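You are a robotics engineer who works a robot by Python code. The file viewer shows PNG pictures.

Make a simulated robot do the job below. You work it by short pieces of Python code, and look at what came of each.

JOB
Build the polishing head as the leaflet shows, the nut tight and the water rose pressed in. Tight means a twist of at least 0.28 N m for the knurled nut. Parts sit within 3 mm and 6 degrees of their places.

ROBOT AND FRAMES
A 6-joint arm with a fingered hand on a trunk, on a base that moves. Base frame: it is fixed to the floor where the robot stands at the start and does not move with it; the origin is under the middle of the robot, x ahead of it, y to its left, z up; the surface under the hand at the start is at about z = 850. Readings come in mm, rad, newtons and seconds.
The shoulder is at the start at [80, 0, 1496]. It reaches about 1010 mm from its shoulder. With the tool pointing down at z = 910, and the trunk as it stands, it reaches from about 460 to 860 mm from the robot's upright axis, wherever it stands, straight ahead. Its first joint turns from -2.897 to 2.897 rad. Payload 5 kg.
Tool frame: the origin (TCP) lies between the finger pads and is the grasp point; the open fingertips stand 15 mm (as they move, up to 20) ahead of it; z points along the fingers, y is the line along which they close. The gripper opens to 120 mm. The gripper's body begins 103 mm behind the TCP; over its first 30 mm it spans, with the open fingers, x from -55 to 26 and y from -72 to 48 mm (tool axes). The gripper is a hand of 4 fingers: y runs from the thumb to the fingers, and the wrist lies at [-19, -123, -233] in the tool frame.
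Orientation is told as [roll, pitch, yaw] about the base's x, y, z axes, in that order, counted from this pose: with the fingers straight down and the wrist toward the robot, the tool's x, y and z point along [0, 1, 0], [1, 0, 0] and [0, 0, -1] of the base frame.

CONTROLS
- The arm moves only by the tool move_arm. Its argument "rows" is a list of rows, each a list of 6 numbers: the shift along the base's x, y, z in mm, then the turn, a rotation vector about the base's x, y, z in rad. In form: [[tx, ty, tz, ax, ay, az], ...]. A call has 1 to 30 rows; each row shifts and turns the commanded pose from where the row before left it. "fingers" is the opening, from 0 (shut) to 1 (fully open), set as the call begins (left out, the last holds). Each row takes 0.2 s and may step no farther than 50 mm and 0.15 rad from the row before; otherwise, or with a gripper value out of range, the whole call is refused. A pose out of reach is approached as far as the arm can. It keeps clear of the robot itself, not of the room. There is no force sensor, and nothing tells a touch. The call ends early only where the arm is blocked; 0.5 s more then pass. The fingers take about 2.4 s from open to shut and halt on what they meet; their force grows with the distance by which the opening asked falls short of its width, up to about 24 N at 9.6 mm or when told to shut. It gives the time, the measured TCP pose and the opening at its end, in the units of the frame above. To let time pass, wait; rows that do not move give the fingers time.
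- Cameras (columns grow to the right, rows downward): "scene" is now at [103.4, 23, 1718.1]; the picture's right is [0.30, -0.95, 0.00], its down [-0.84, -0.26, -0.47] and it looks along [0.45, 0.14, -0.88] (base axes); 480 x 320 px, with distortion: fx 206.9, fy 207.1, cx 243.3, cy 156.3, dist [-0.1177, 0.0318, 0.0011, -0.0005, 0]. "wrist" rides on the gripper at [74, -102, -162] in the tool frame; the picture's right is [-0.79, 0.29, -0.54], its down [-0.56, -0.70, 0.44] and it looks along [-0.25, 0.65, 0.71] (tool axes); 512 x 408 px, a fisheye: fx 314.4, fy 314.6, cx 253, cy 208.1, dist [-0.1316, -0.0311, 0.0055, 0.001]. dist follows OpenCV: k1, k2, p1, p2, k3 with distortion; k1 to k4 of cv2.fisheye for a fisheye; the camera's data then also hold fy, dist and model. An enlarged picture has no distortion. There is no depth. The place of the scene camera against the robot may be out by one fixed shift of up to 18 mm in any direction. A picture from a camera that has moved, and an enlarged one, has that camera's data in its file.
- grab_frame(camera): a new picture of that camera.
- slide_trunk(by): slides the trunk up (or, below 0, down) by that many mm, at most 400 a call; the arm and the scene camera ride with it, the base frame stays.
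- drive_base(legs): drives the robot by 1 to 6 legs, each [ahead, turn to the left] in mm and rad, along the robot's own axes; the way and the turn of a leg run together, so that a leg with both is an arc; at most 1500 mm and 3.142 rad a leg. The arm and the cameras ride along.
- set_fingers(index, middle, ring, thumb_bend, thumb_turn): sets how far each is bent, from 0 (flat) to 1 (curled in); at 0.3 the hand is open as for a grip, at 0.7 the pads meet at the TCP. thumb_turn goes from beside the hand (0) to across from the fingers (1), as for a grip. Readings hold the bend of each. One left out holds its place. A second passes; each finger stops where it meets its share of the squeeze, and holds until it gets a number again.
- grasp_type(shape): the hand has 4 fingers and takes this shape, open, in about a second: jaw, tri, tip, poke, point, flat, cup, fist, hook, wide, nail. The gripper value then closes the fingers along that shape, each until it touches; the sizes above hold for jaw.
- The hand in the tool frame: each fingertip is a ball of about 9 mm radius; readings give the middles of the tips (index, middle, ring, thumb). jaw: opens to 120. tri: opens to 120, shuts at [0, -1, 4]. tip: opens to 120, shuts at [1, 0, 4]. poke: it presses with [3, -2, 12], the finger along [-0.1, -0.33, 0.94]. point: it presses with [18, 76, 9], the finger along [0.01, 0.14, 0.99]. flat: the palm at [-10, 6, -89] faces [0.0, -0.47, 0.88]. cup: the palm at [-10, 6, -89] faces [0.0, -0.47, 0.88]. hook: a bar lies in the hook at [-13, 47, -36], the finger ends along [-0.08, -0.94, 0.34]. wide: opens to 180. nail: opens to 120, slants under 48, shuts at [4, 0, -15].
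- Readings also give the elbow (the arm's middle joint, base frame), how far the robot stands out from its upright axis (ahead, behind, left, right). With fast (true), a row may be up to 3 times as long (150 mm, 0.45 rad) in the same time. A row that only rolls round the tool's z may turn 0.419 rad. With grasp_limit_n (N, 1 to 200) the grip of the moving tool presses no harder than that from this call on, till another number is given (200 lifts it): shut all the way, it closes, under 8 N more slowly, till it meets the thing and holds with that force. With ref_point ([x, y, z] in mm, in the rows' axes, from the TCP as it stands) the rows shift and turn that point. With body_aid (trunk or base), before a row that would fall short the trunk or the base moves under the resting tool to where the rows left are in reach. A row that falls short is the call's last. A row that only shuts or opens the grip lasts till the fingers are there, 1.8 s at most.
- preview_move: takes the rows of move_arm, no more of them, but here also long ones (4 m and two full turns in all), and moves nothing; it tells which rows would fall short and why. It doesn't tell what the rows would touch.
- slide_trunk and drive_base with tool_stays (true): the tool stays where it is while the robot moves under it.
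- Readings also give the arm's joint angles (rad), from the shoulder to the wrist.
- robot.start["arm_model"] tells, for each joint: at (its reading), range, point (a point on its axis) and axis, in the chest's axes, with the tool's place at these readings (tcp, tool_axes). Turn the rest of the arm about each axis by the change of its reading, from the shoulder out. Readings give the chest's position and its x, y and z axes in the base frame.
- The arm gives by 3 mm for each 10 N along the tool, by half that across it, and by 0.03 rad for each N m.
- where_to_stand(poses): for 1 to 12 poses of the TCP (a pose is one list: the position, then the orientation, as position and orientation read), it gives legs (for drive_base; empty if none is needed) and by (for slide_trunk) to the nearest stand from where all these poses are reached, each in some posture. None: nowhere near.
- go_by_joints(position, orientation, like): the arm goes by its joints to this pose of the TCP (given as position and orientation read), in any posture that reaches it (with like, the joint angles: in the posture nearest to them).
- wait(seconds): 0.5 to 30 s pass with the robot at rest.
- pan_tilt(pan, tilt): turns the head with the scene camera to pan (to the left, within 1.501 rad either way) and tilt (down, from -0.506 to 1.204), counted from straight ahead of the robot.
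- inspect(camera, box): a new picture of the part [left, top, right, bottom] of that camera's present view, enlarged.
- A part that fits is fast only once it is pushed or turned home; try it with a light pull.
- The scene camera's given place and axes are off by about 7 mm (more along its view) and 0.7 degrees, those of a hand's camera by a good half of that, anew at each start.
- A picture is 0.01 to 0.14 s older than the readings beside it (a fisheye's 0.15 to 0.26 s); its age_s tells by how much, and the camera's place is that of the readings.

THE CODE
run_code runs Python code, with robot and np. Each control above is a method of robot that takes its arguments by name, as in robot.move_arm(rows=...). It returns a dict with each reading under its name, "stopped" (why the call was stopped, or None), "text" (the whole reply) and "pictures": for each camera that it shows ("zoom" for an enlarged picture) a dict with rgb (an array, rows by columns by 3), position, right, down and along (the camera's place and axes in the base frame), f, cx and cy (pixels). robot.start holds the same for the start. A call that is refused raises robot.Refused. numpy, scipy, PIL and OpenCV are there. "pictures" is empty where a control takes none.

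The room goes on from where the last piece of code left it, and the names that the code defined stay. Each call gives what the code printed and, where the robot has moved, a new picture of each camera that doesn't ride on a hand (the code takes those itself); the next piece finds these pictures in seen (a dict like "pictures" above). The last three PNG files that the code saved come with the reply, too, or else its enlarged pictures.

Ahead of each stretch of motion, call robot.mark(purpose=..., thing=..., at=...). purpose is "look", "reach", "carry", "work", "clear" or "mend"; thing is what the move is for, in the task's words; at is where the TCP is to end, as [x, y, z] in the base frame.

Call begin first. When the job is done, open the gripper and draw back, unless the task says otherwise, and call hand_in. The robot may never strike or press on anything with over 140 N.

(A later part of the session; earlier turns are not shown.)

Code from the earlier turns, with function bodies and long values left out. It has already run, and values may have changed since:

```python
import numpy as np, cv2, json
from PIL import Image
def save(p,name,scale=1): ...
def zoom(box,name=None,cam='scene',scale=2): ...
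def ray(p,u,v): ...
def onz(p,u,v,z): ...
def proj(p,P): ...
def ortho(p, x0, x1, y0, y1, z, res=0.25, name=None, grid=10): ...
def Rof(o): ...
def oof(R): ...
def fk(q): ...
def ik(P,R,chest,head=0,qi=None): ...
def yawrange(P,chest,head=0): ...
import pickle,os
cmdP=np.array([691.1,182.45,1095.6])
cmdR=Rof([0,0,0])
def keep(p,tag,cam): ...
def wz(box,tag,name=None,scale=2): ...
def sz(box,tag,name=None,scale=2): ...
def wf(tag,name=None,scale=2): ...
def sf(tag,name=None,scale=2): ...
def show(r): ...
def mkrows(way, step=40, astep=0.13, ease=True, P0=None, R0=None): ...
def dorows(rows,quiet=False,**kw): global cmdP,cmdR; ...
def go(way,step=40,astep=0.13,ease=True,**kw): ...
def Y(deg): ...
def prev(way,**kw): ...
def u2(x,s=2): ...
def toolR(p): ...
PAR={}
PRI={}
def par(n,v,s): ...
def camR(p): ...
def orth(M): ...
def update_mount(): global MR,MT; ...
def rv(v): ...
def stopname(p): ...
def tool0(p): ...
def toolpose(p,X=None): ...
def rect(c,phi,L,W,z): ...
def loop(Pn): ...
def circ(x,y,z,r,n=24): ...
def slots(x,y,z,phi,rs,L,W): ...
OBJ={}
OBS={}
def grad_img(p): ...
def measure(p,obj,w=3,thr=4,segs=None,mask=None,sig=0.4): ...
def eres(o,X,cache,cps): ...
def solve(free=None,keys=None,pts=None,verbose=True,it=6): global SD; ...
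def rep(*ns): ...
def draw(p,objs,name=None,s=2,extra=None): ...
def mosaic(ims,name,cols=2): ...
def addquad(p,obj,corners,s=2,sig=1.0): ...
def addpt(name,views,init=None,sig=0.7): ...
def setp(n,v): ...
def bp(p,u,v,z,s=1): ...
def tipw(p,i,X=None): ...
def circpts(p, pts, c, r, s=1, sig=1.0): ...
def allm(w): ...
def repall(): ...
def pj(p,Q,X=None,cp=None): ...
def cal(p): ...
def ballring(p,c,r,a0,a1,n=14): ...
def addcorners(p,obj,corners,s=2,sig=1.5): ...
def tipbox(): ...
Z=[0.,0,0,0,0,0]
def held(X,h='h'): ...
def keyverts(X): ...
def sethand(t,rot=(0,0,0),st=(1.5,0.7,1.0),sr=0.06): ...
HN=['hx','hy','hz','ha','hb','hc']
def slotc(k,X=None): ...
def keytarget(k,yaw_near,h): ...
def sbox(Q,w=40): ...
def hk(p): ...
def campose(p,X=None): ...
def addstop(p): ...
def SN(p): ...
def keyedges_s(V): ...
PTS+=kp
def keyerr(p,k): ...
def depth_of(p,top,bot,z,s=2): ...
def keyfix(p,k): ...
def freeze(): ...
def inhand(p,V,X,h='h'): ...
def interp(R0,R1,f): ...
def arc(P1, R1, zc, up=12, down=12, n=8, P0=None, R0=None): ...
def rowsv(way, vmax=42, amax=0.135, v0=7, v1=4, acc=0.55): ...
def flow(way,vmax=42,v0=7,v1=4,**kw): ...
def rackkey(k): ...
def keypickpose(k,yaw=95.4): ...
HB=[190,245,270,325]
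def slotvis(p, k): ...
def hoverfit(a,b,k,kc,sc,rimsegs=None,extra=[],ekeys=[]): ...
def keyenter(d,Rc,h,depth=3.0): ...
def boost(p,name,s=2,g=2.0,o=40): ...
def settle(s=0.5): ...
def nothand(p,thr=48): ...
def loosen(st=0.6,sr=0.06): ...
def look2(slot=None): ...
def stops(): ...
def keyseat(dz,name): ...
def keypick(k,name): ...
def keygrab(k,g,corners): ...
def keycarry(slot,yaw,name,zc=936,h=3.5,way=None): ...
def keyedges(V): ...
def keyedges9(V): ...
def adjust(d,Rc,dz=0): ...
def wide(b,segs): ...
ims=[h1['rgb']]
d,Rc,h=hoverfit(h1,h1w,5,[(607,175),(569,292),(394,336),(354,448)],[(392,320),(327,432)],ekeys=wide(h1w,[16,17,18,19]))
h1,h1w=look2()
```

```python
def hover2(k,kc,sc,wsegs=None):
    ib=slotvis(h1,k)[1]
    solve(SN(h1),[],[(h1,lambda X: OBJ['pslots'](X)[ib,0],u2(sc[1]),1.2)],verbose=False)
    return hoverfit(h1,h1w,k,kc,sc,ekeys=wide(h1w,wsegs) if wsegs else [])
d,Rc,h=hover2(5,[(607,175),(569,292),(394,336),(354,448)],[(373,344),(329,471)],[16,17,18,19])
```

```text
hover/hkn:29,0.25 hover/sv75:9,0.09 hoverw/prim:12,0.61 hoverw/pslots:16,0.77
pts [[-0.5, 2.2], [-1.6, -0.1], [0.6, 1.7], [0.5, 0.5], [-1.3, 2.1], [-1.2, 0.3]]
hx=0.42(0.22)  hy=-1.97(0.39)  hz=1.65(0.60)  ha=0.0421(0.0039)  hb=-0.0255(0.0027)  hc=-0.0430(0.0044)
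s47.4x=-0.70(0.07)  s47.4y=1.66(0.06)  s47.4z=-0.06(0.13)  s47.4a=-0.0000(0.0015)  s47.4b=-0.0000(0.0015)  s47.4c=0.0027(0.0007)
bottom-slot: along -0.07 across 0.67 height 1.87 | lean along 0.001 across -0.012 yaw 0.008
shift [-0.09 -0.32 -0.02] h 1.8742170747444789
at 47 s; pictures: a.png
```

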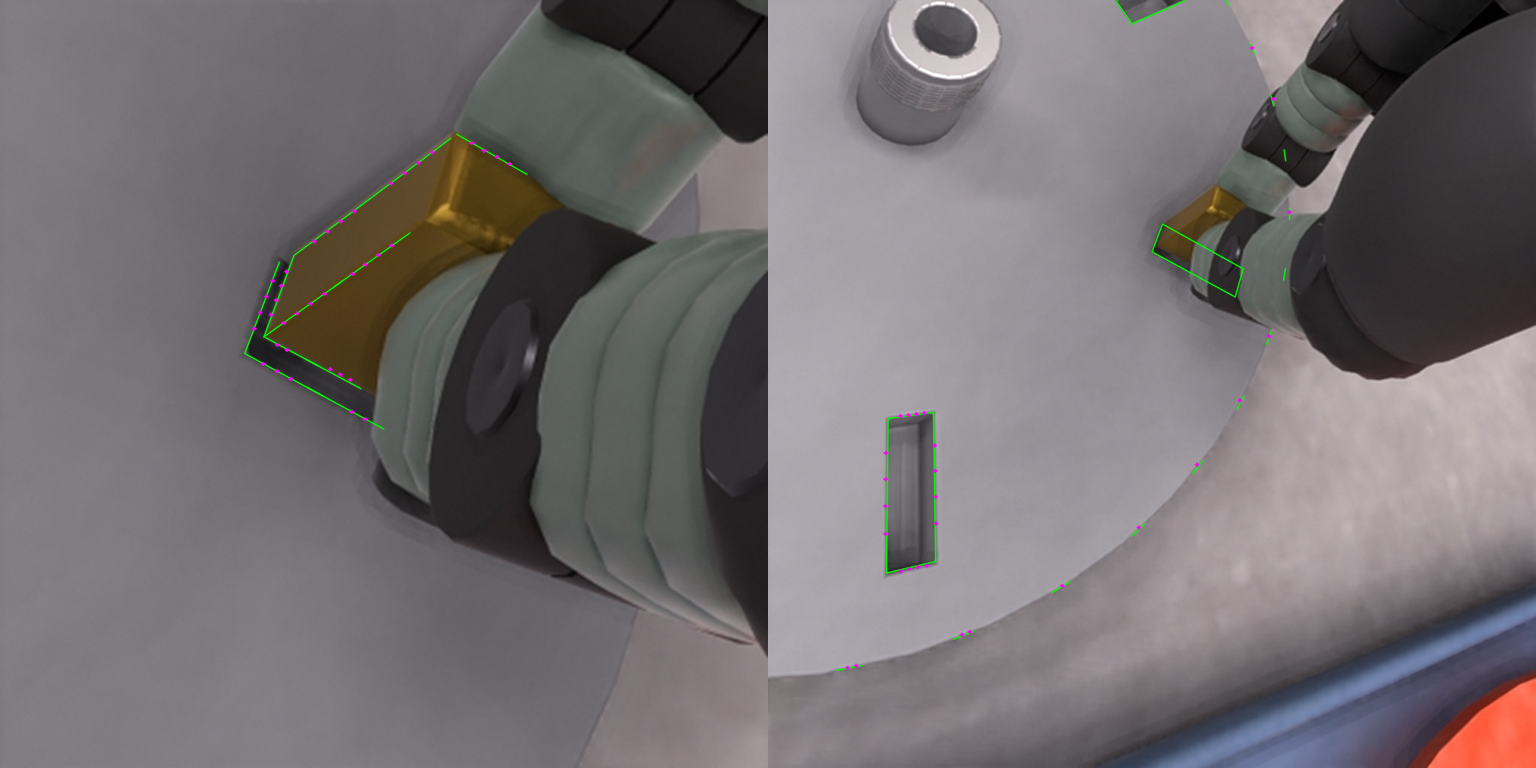

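```python
def uv(k):
    c,a=slotc(k); return np.array([np.cos(a),np.sin(a),0]),np.array([-np.sin(a),np.cos(a),0])
def enter(s,h,depth=1.8):
    t=h+depth
    dorows([[s[0],s[1],-0.1*t,0,0,0],[0,0,-0.2*t,0,0,0],[0,0,-0.3*t,0,0,0],[0,0,-0.4*t,0,0,0]],quiet=True); settle()
    return look2()
u,v=uv(5)
h1,h1w=enter(-0.6*v,h)
```

```text
t 48.9 stopped None pos [536.2, 390.7, 908.9] ori [0.028, -0.054, 1.099] gap 0.0
  cmd [537.33 391.15 907.23] [ 0.03 -0.05  1.1 ] err [-1.13 -0.45  1.67] [ 7. -3.  1.] tips [[4.0, 7.5, 5.7], [-12.1, -2.8, -68.2], [-33.1, -4.9, -77.8], [2.1, -12.8, 3.4]] chest [-1.0, -0.9, 1495.7]
at 49 s; pictures: scene, a.png
```

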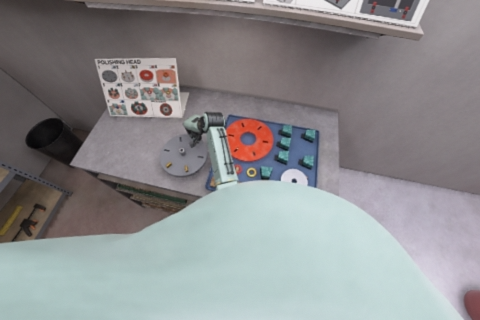

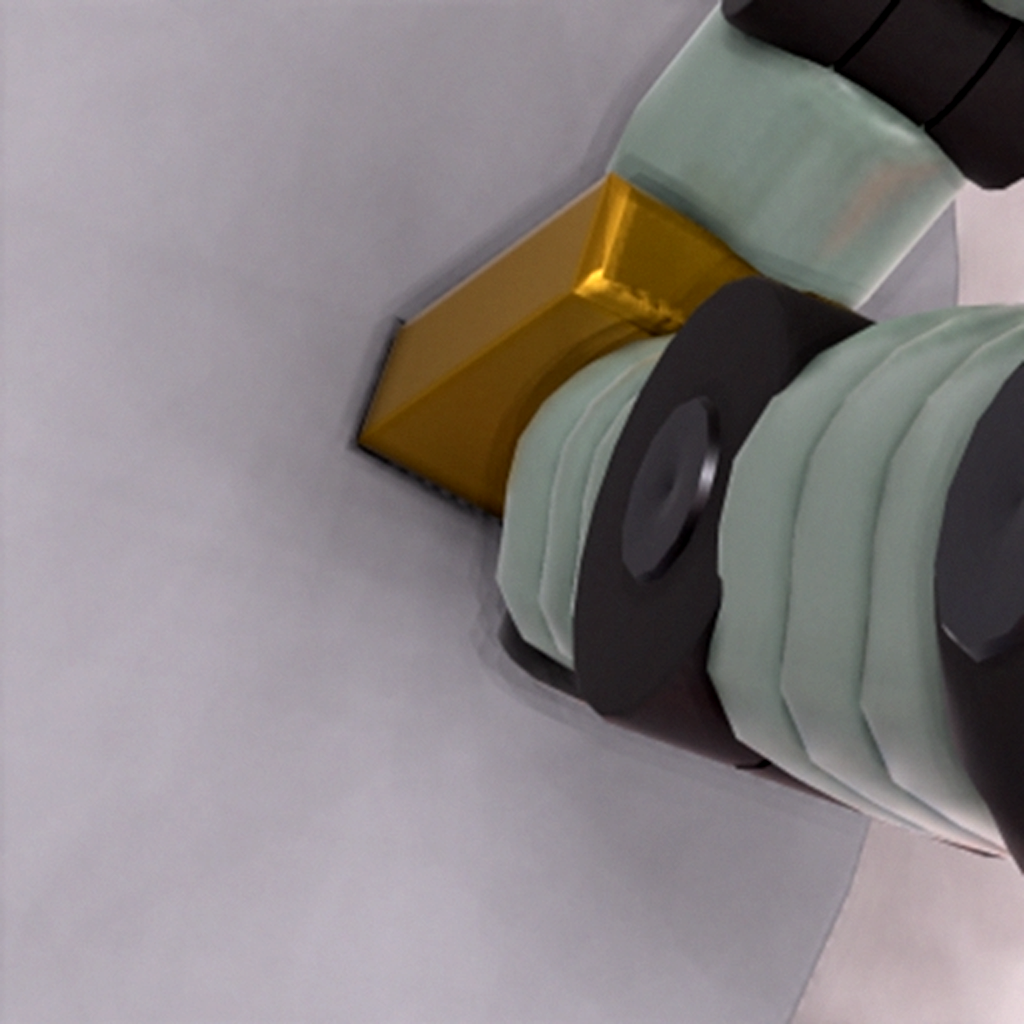

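```python
s=-0.45*v
dorows([[s[0]/2,s[1]/2,0.2,0,0,-0.018],[s[0]/2,s[1]/2,0,0,0,-0.018],[0,0,-0.6,0,0,0],[0,0,-0.8,0,0,0]],quiet=True); settle()
h1,h1w=look2()
```

```text
t 50.3 stopped None pos [538.5, 391.3, 905.7] ori [0.026, -0.045, 1.059] gap 0.0
  cmd [537.14 390.74 906.03] [ 0.03 -0.05  1.06] err [ 1.36  0.56 -0.33] [-2. -1. -3.] tips [[4.0, 7.5, 5.7], [-12.1, -2.8, -68.2], [-33.1, -4.9, -77.8], [2.1, -12.8, 3.4]] chest [-1.0, -0.5, 1495.7]
at 50 s; pictures: scene, a.png
```

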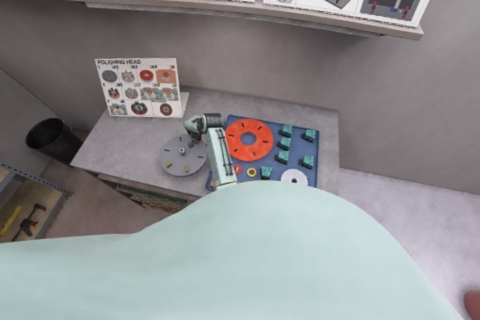

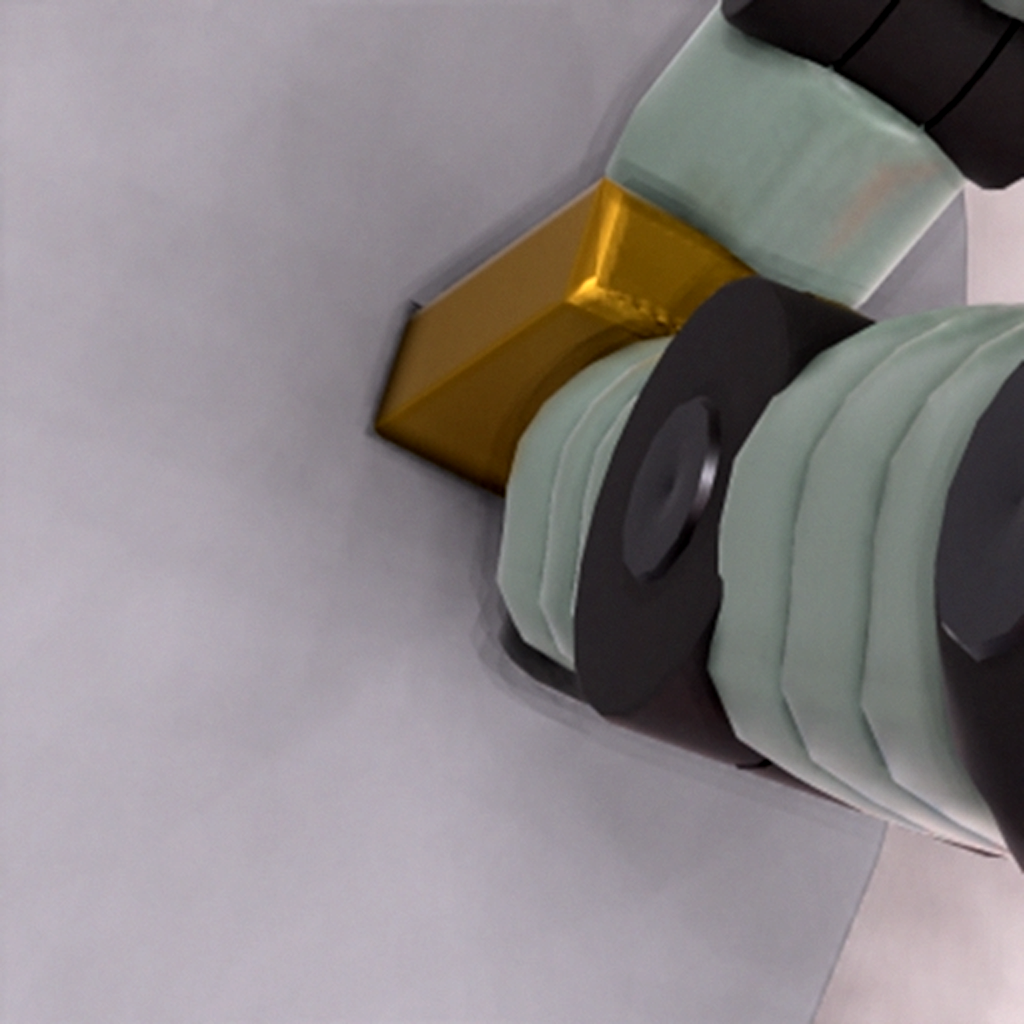

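```python
i3=keyseat(8.5,'third key')
g0=keypick(3,'fourth key')
g0b=wz([150,310,260,408],'rack_rest'); draw(g0b,['key3','key4','key5'],'c.png')
# refine the calibration; early pictures were taken before the arm had settled
for t in ('3.4','5.0','6.1','8.9','10.6','16.9','21.5','23.1'):
    for n in 'xyz': 
        if 's'+t+n in PRI: PRI['s'+t+n]=(0,1.3)
    for n in 'abc':
        if 's'+t+n in PRI: PRI['s'+t+n]=(0,0.004)
for k in list(PRI):
    if k[0]=='s' and k[1].isdigit() and k[-1] in 'xyz' and PRI[k][1]<0.5: PRI[k]=(0,0.6)
for k in [k for k in OBS if k[1]=='hkn']: del OBS[k]
def glob(skip=('h',)):
    solve([n for n in PAR if n not in HN],verbose=False); repall()
glob(); rep('kz','kH','kL','kT','tz','wf')
sk=sz(sbox(np.array([PAR['px'],PAR['py'],PAR['pz']])),'k2_done','b.png',2)
```

```text
t 53.2 stopped None pos [536.4, 390.1, 895.9] ori [0.026, -0.045, 1.059] gap 22.4
  cmd [537.14 390.74 897.53] [ 0.03 -0.05  1.06] err [-0.74 -0.64 -1.63] [-2. -1. -3.] tips [[1.4, 20.3, 4.8], [-12.0, -3.3, -56.3], [-33.4, -8.5, -66.1], [0.4, -21.1, 3.5]] chest [-1.0, -0.7, 1495.7]
t 56.8 stopped None pos [390.8, 115.3, 884.8] ori [0.001, -0.065, 1.605] gap 19.4
  cmd [390.64 116.38 883.78] [ 0.   -0.07  1.6 ] err [ 0.16 -1.08  1.02] [-3. -1. -0.] tips [[1.1, 19.9, 5.0], [-11.5, -4.3, -54.5], [-33.4, -8.5, -66.1], [1.2, -19.9, 4.0]] chest [-1.3, -0.2, 1496.0]
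px=459.52(0.56)  py=426.13(0.49)  pz=879.30(0.83)  pphi=0.6152(0.0016)  rs=84.95(0.12)  sL=26.90(0.05)  sW=9.03(0.03)  pR=111.57(0.16)
mx=632.96(0.48)  my=163.14(0.49)  mz=877.31(0.87)  mphi=0.6157(0.0017)  mL=27.45(0.13)  mW=9.36(0.08)  mR=120.97(0.18)  mr=39.81(0.07)
wx=-0.75(0.61)  wy=0.74(0.57)  wz=1.69(0.85)  wa=0.0010(0.0015)  wb=-0.0070(0.0015)  wc=-0.0037(0.0015)
sx=-2.62(1.79)  sy=-3.00(1.39)  sz=-1.28(2.49)  sa=0.0001(0.0010)  sb=-0.0041(0.0011)  sc=0.0039(0.0017)
kz=883.00(0.89)  kH=26.79(0.34)  kL=25.69(0.10)  kT=7.67(0.06)  tz=856.20(1.02)  wf=0.0012(0.0012)
at 57 s; pictures: scene, a.png, c.png, b.png
```

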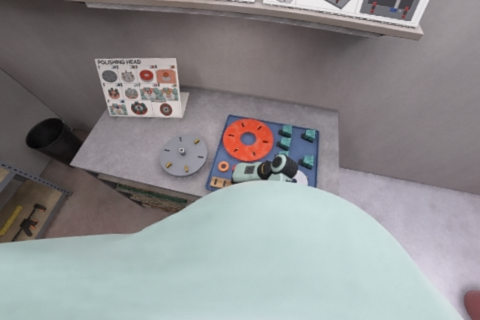

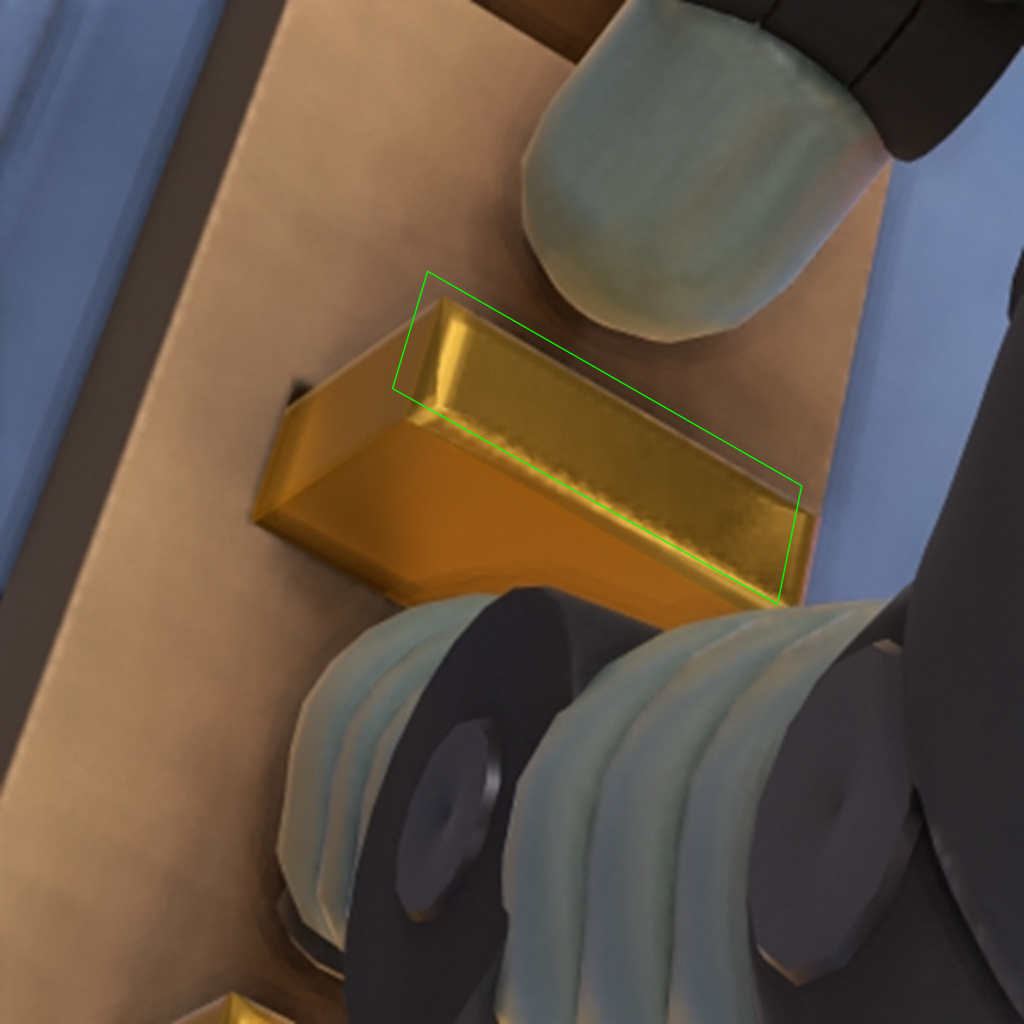

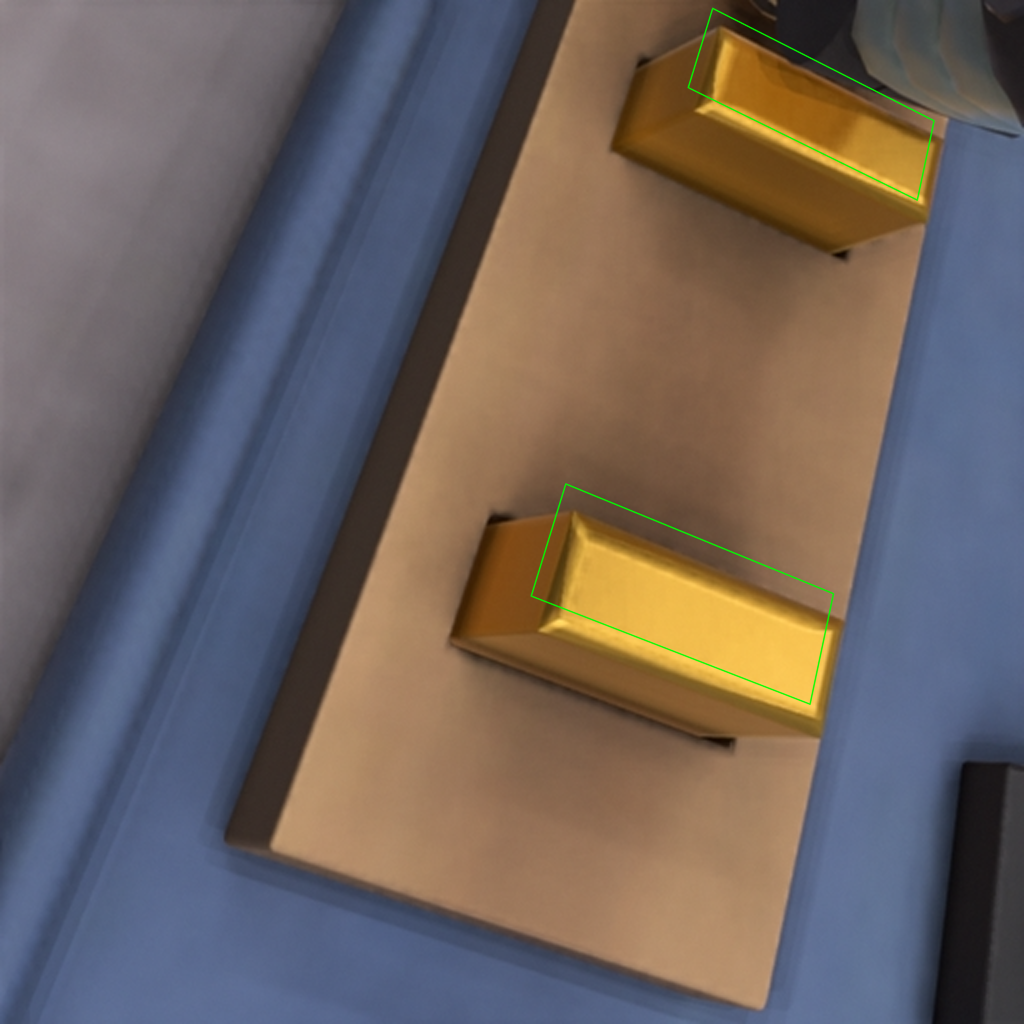

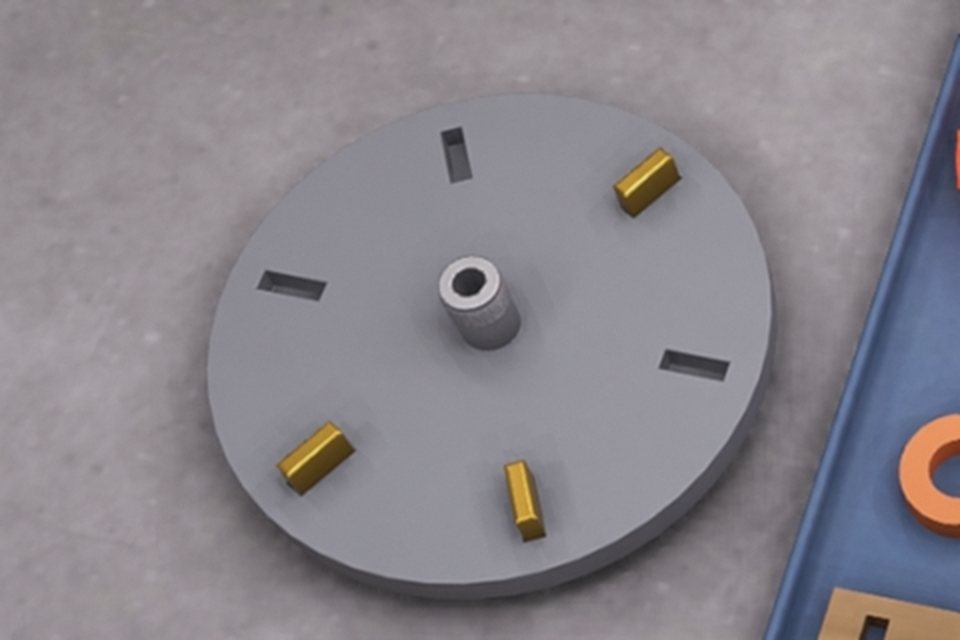

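```python
def keygrab(k,g,corners,N=8):
    addstop(g); n0=len(PTS); addcorners(g,'key%d'%k,corners)
    solve(SN(g)+['k%dx'%k,'k%dy'%k],[],[q for q in PTS if q[0] is g or k<4 and False] ,verbose=False) if k>=4 else solve(SN(g),[],PTS[n0:],verbose=False)
    P,R=toolpose(g); t0=R.T@(np.array([PAR['k%dx'%k],PAR['k%dy'%k],PAR['kz']])-P); print('key in tool',t0)
    r=dorows([Z],fingers=0.0,grasp_limit_n=N)
    sethand([t0[0],t0[1],t0[2]],(0.06,0,-0.055),st=(0.7,0.8,0.5),sr=0.06)
P,R=keytarget(0,125,-11); prev([(cmdP+[0,0,40],cmdR),(P+[0,0,40],R),(P,R)])
P,R=keypickpose(5); prev([(cmdP+[0,0,40],cmdR),(P+[0,0,30],R),(P,R)])
keygrab(3,g0,[(443,297),(408,418),(815,514)])
h1,h1w,h1s=keycarry(1,5,'fourth key',zc=968,h=4)
```

```text
would fall short: row 12, 13 (row 12: the arm is stretched; short by 3.0 mm and 0.0 rad; the last pose is in reach with the trunk moved by -50.0 mm; with body_aid the robot looks for a place from which the rows are in reach)
fingertips at the last pose, as now bent (base frame): [[517.0, 494.0, 892.0], [542.0, 479.0, 950.0], [564.0, 487.0, 961.0], [538.0, 460.0, 891.0]]
every row is in reach
fingertips at the last pose, as now bent (base frame): [[397.0, 57.0, 880.0], [410.0, 30.0, 938.0], [432.0, 26.0, 948.0], [398.0, 17.0, 878.0]]
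key in tool [-0.55  0.05  2.7 ]
t 58.3 stopped None pos [392.2, 116.2, 885.0] ori [0.001, -0.067, 1.605] gap 5.6
  cmd [390.64 116.38 883.78] [ 0.   -0.07  1.6 ] err [ 1.56 -0.18  1.22] [-1. -1. -0.] tips [[3.2, 9.4, 5.5], [-11.0, -4.3, -61.8], [-32.8, -8.5, -72.6], [-0.3, -11.8, 2.0]] chest [-0.8, -0.1, 1495.9]
t 62.8 stopped None pos [451.7, 511.3, 912.7] ori [0.003, -0.06, 0.034] gap 6.1
  cmd [451.51 511.26 912.78] [ 0.   -0.06  0.04] err [ 0.19  0.04 -0.08] [ 1.  0. -2.] tips [[3.2, 9.4, 5.5], [-11.3, -3.2, -69.2], [-32.8, -4.6, -78.5], [0.8, -12.2, 3.1]] chest [1.9, 0.2, 1495.5]
at 63 s; pictures: scene, a.png, b.png, c.png
```

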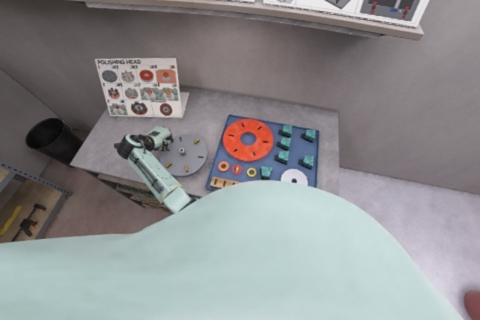

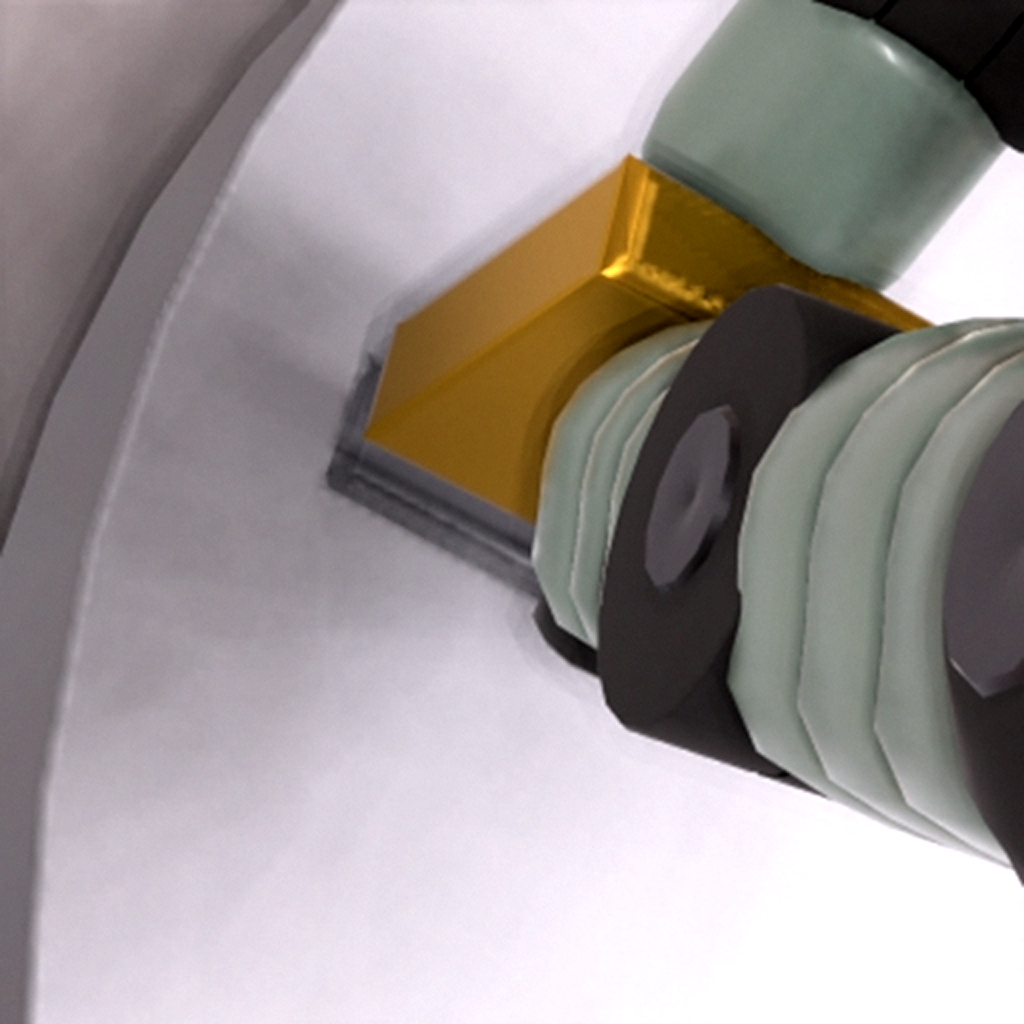

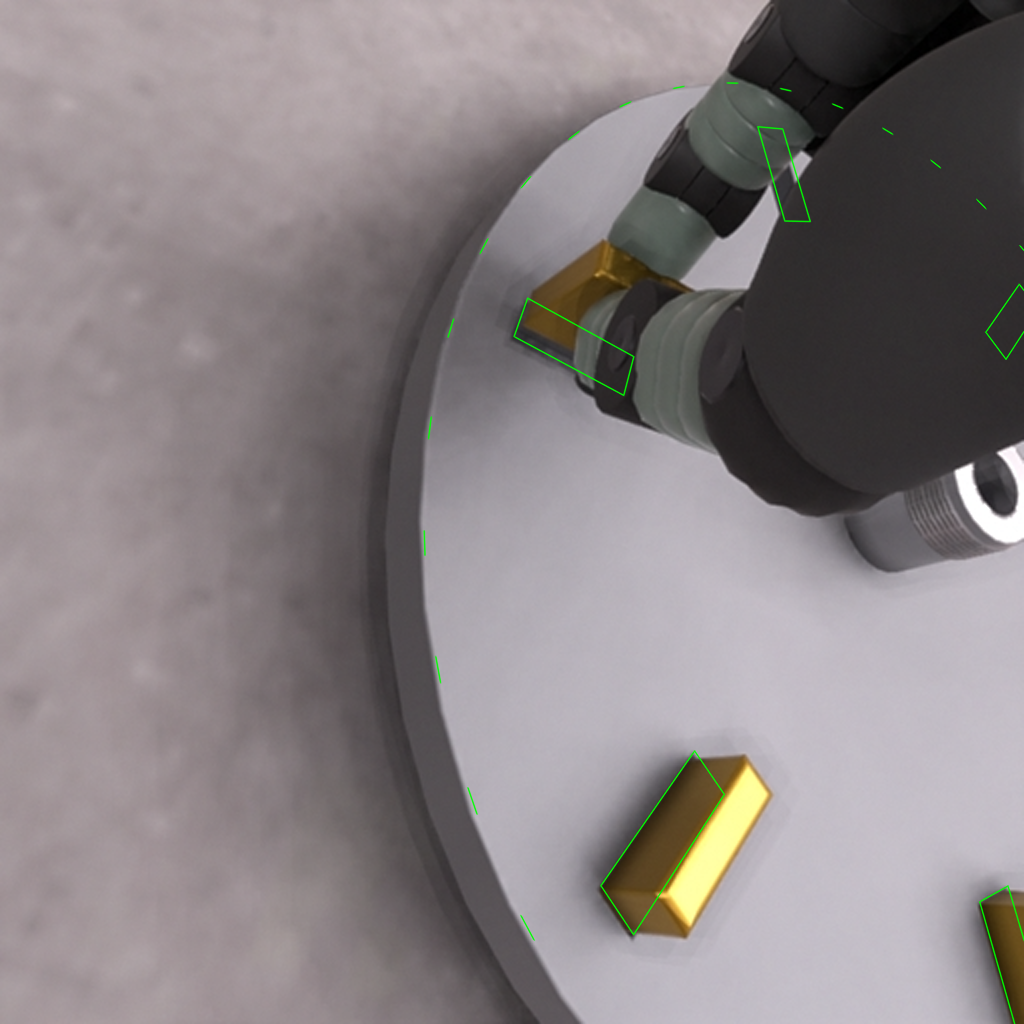

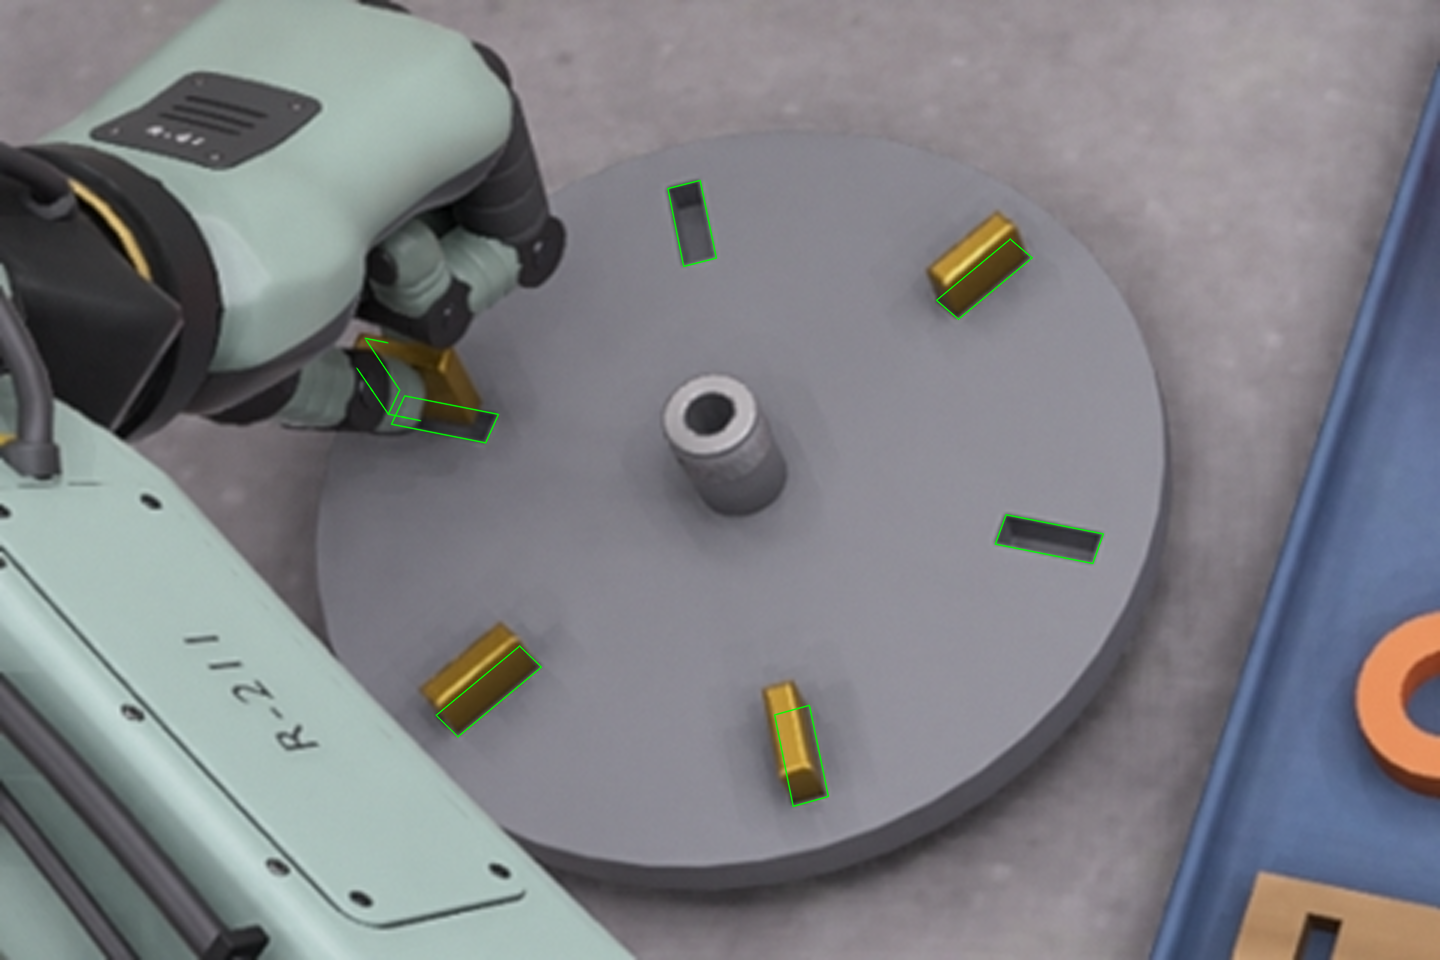

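```python
d,Rc,h=hover2(1,[(630,154),(600,272),(397,324),(365,438)],[(369,353),(327,483)])
os.replace('a.png','b.png')
V=inhand(h1,keyverts(PAR),PAR); E=np.array([[V[a],V[b]] for a,b in ((4,5),(5,7),(7,6),(6,4),(3,7),(0,4))])
measure(h1s,'pslots',2,segs=[0,1,2,3,16,17,18,19]); measure(h1s,'prim',2); solve(SN(h1s),[(h1s['i'],'pslots'),(h1s['i'],'prim')],[])
im=draw(h1s,['pslots',E],s=8); Image.fromarray(im[800:1300,850:1450]).save('c.png')
```

```text
hover/hkn:28,0.08 hover/sv85:5,0.23 hoverw/prim:13,0.28
pts [[-1.2, 1.6], [-2.5, 0.1], [0.3, 1.3], [0.6, -0.5], [-0.5, 1.6], [-0.9, -0.8]]
hx=-0.00(0.16)  hy=0.92(0.29)  hz=2.40(0.43)  ha=0.0873(0.0032)  hb=0.0107(0.0027)  hc=-0.0879(0.0045)
s62.8x=0.57(0.16)  s62.8y=-0.18(0.11)  s62.8z=0.62(0.30)  s62.8a=0.0001(0.0016)  s62.8b=-0.0007(0.0015)  s62.8c=-0.0008(0.0011)
bottom-slot: along 1.03 across -0.96 height 4.80 | lean along -0.011 across -0.026 yaw 0.031
shift [-1.66 -0.84 -0.02] h 4.800618726610878
hovers1/pslots:18,0.06 hovers1/prim:25,0.26
at 63 s; pictures: b.png, c.png
```

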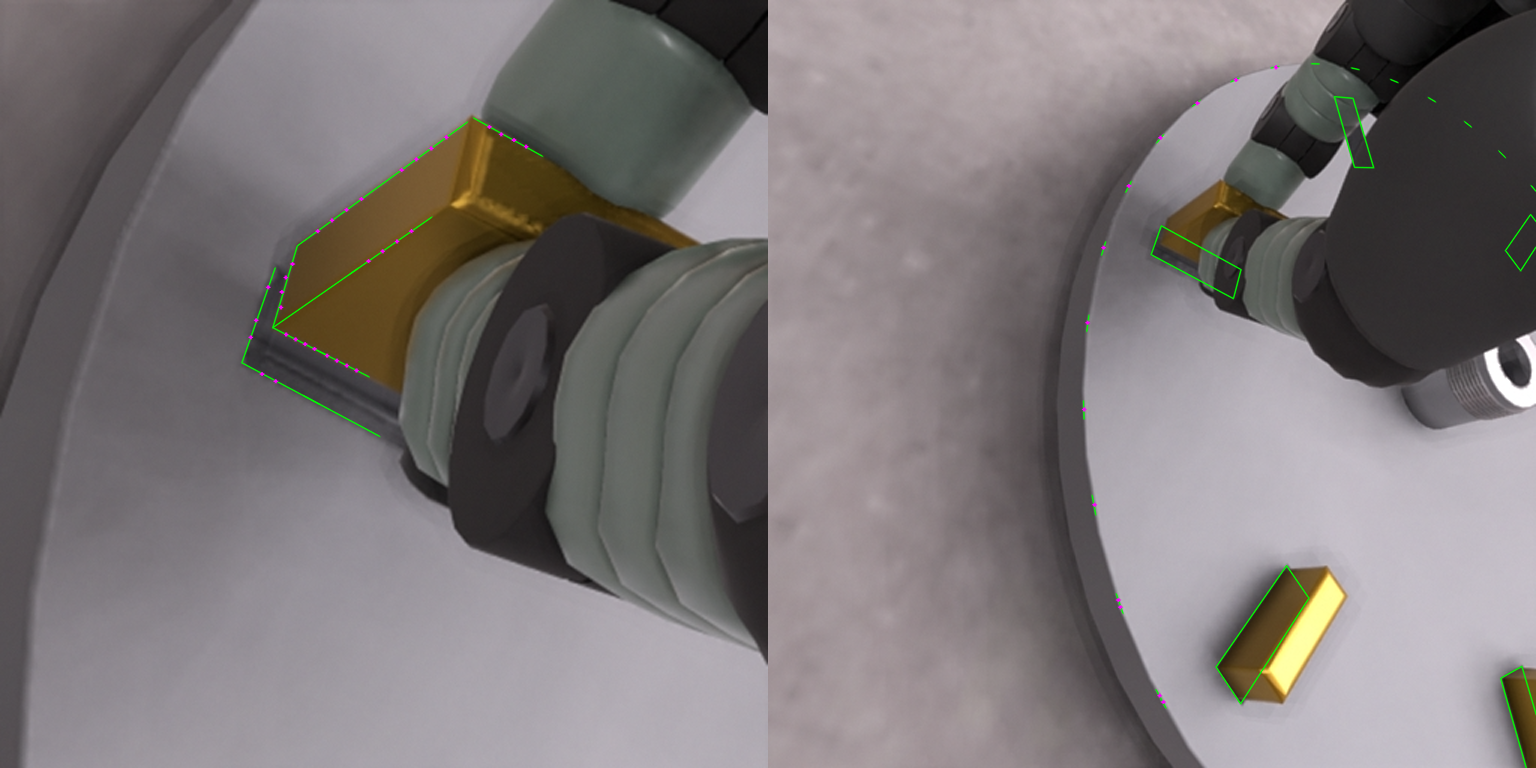

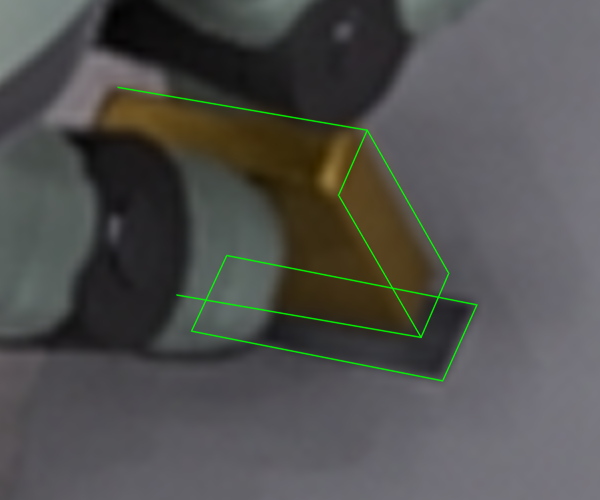

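```python
def both(k,kc,sc_pts):
    a=h1
    kp=[(a,lambda X,j=j: inhand(a,keyverts(X),X)[j],u2(uv_),1.5) for j,uv_ in enumerate(kc)]
    kp+=[(h1s,lambda X,j=j: inhand(a,keyverts(X),X)[j],uv_,0.4) for j,uv_ in sc_pts]
    OBJ['hkn']=lambda X: keyedges(inhand(a,keyverts(X),X)); measure(a,'hkn',2.5,thr=2)
    ks=[kk for kk in OBS if kk[0] in (h1['i'],h1w['i'],h1s['i'])]
    solve(HN+SN(a)+SN(h1s),ks,kp+[q for q in PTS if q[0] is a]); rep(*HN); rep(*SN(a)); del OBS[(a['i'],'hkn')]
    return keyfix(a,k)
for n in 'xyz': PRI['h'+n]=(PRI['h'+n][0],0.9)
d,Rc,h=both(1,[(630,154),(600,272),(397,324),(365,438)],[(j,u2(np.array(p_)+[850,800],8)) for j,p_ in ((0,(107,90)),(4,(357,130)),(6,(437,272)),(7,(412,335)),(5,(327,196)))])
print(d,h)
adjust(d,Rc,-(h-1.6))
h1,h1w=look2(); h1s=sz(sbox(np.array([PAR['px'],PAR['py'],PAR['pz']])),'hovers')
Image.fromarray(cv2.resize(h1s['rgb'],None,fx=8,fy=8,interpolation=cv2.INTER_CUBIC)[800:1300,850:1450]).save('c.png')
```

```text
hover/sv85:5,0.24 hoverw/prim:13,0.22 hovers1/pslots:18,0.08 hovers1/prim:25,0.25 hover/hkn:28,0.11
pts [[0.4, 1.3], [0.3, -0.1], [-0.4, 1.2], [-1.2, -0.9], [-0.0, -0.4], [-0.1, 0.0], [0.3, 0.0], [-0.1, 0.2], [0.1, -0.1], [-1.2, 1.7], [-2.5, 0.1]]
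hx=0.33(0.11)  hy=0.30(0.19)  hz=1.48(0.29)  ha=0.0817(0.0024)  hb=0.0094(0.0023)  hc=-0.0850(0.0039)
s62.8x=0.50(0.15)  s62.8y=-0.14(0.10)  s62.8z=0.73(0.27)  s62.8a=0.0001(0.0016)  s62.8b=-0.0008(0.0015)  s62.8c=-0.0006(0.0011)
bottom-slot: along 1.39 across -0.39 height 5.79 | lean along -0.010 across -0.021 yaw 0.028
[-0.88 -1.21  0.  ] 5.7873230209701205
t 63.9 stopped None pos [450.6, 510.8, 907.2] ori [-0.005, -0.085, 0.01] gap 6.1
  cmd [450.63 510.06 908.6 ] [-0.01 -0.08  0.01] err [-0.03  0.74 -1.4 ] [ 2. -4.  1.] tips [[3.2, 9.4, 5.5], [-11.3, -3.2, -69.2], [-32.8, -4.6, -78.5], [0.8, -12.2, 3.1]] chest [1.7, 0.2, 1495.5]
at 64 s; pictures: scene, a.png, c.png
```

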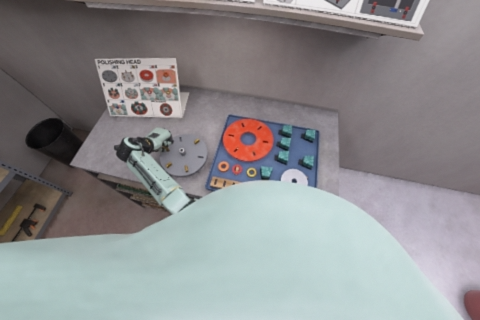

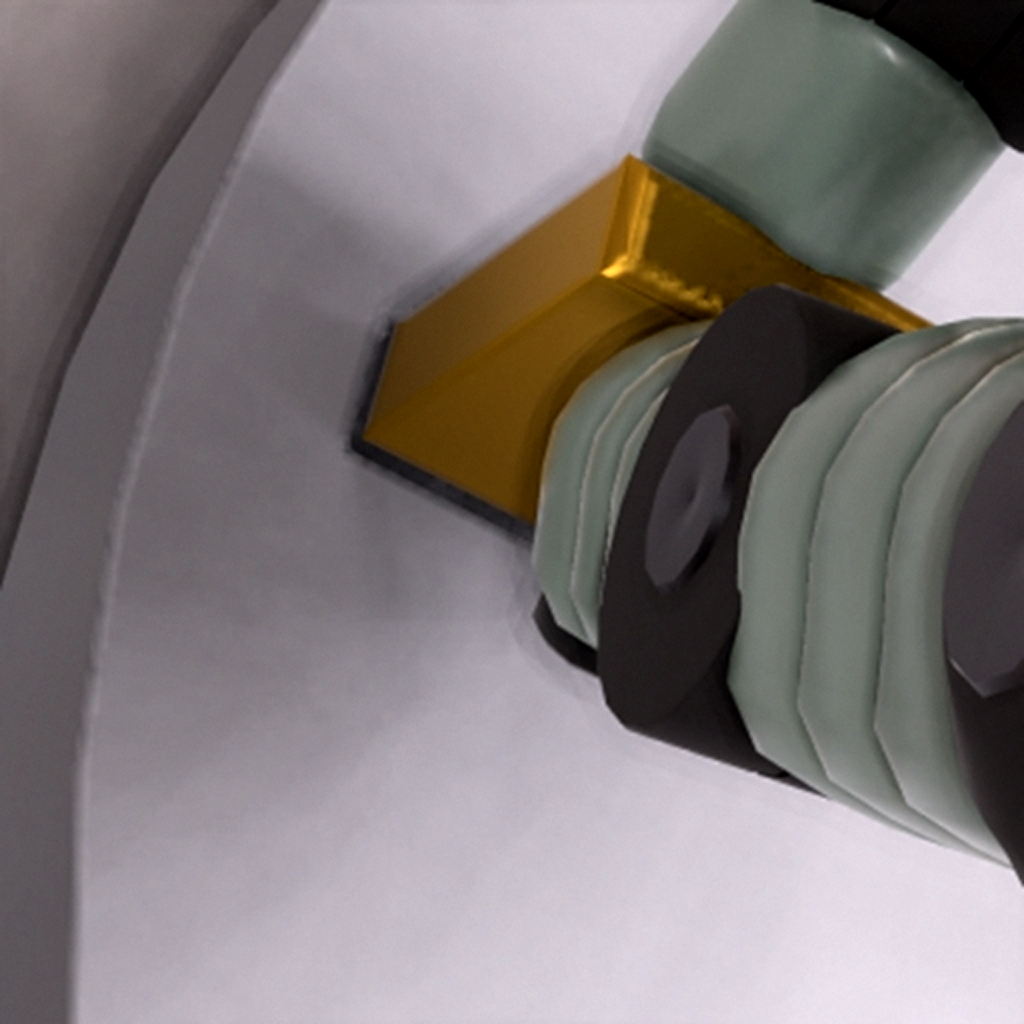

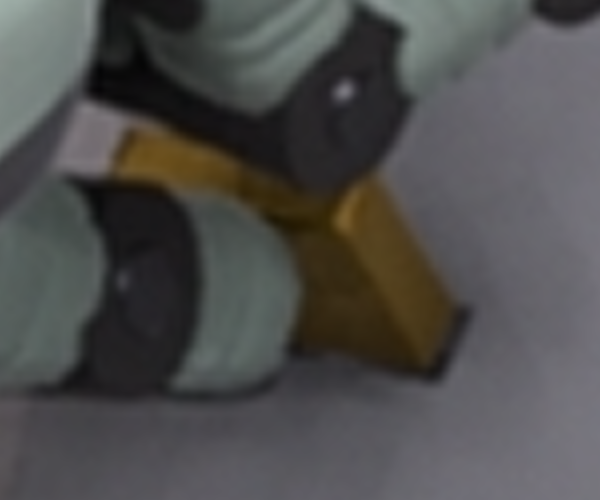

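```python
u,v=uv(1)
h1,h1w=enter(-0.1*u-0.1*v,1.2,2.2)
```

```text
t 65.3 stopped None pos [451.6, 509.7, 903.7] ori [-0.005, -0.085, 0.01] gap 6.1
  cmd [450.74 509.97 905.2 ] [-0.01 -0.08  0.01] err [ 0.86 -0.27 -1.5 ] [ 2. -4.  1.] tips [[3.2, 9.4, 5.5], [-11.3, -3.2, -69.2], [-32.8, -4.6, -78.5], [0.8, -12.2, 3.1]] chest [1.8, 0.2, 1495.5]
at 65 s; pictures: scene, a.png
```

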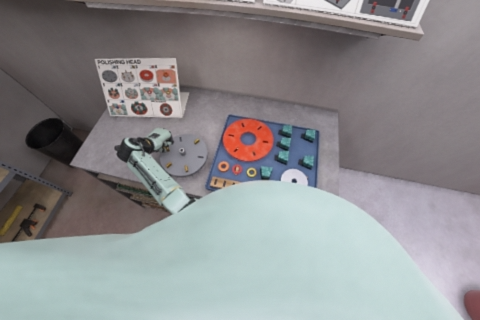

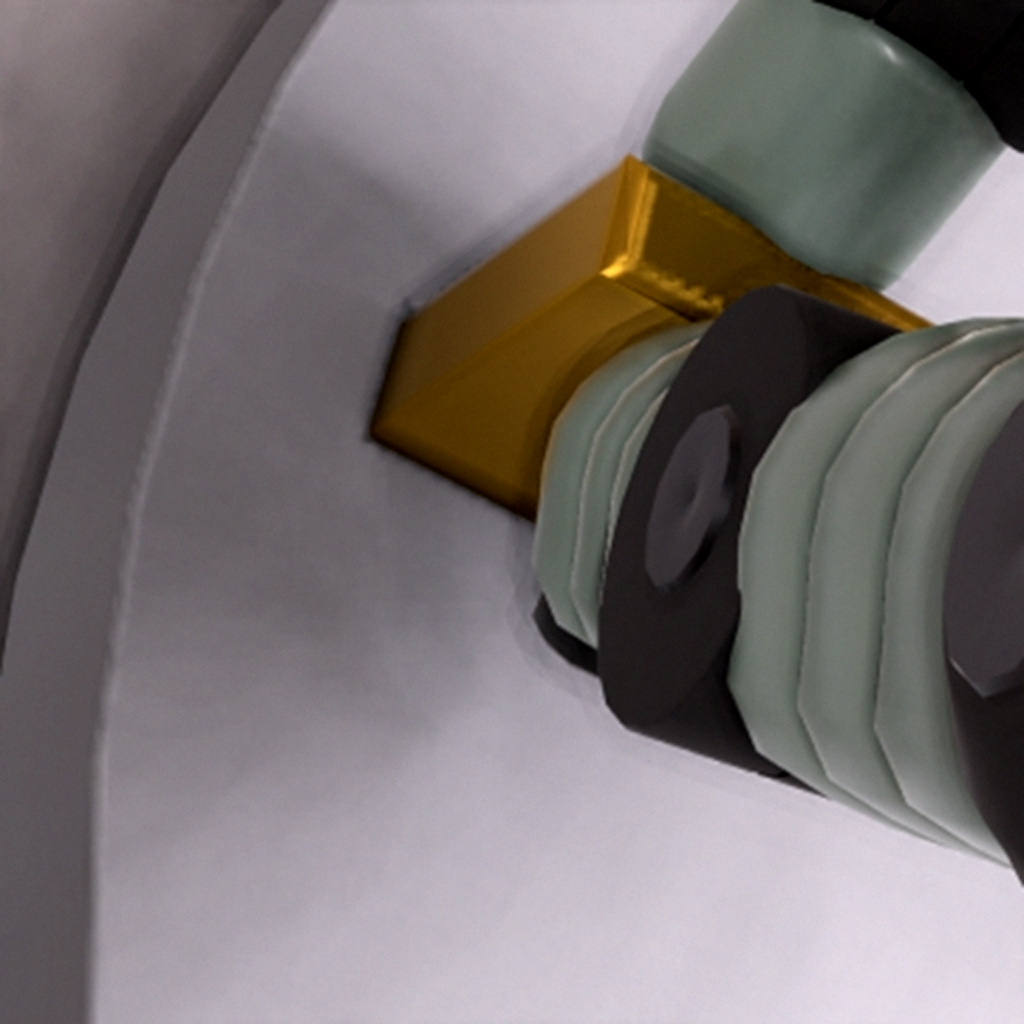

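```python
def rackkey(k):
    a=np.array([PAR['k0x'],PAR['k0y']]); b=np.array([PAR['k3x'],PAR['k3y']])
    return np.r_[b+(b-a)/3*(k-3),PAR['kz']]
for k in (4,5):
    q=rackkey(k); setp('k%dx'%k,q[0]); setp('k%dy'%k,q[1]); PRI['k%dx'%k]=(q[0],0.3); PRI['k%dy'%k]=(q[1],0.3)
RH=rv([0.072,0,-0.065])
def keypick(k,name,zc=932,up=18):
    P,R=keypickpose(k); P=P-[0,0,0.6]
    robot.mark(purpose='reach',thing=name,at=[float(v) for v in P])
    dorows(rowsv(arc(P,R,zc,up=up,down=18)),quiet=True); settle()
    g=wz(tipbox(),'k%d_pre'%k); addstop(g)
    draw(g,['key%d'%k],'a.png'); return g
i3=keyseat(9.3,'fourth key')
g0=keypick(4,'fifth key',zc=945,up=34)
sk=sz(sbox(np.array([PAR['px'],PAR['py'],PAR['pz']])),'k3_done','b.png',2)
wf('rack_view','c.png')
```

```text
t 67.7 stopped None pos [449.8, 511.5, 897.9] ori [-0.004, -0.085, 0.01] gap 22.9
  cmd [450.74 509.97 895.9 ] [-0.01 -0.08  0.01] err [-0.94  1.53  2.  ] [ 3. -4.  1.] tips [[2.3, 18.5, 5.2], [-11.0, -3.7, -60.9], [-32.3, -8.0, -67.2], [-0.1, -22.7, 2.8]] chest [1.7, -0.2, 1495.5]
t 72.1 stopped None pos [395.3, 76.4, 885.7] ori [0.003, -0.07, 1.601] gap 20.9
  cmd [394.7   76.48 883.24] [ 0.   -0.07  1.6 ] err [ 0.6  -0.08  2.46] [-2.  1.  1.] tips [[2.3, 18.5, 5.2], [-10.9, -4.0, -55.7], [-33.4, -9.2, -66.2], [0.8, -19.8, 3.1]] chest [-0.7, 0.6, 1494.6]
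at 72 s; pictures: scene, a.png, b.png, c.png
```

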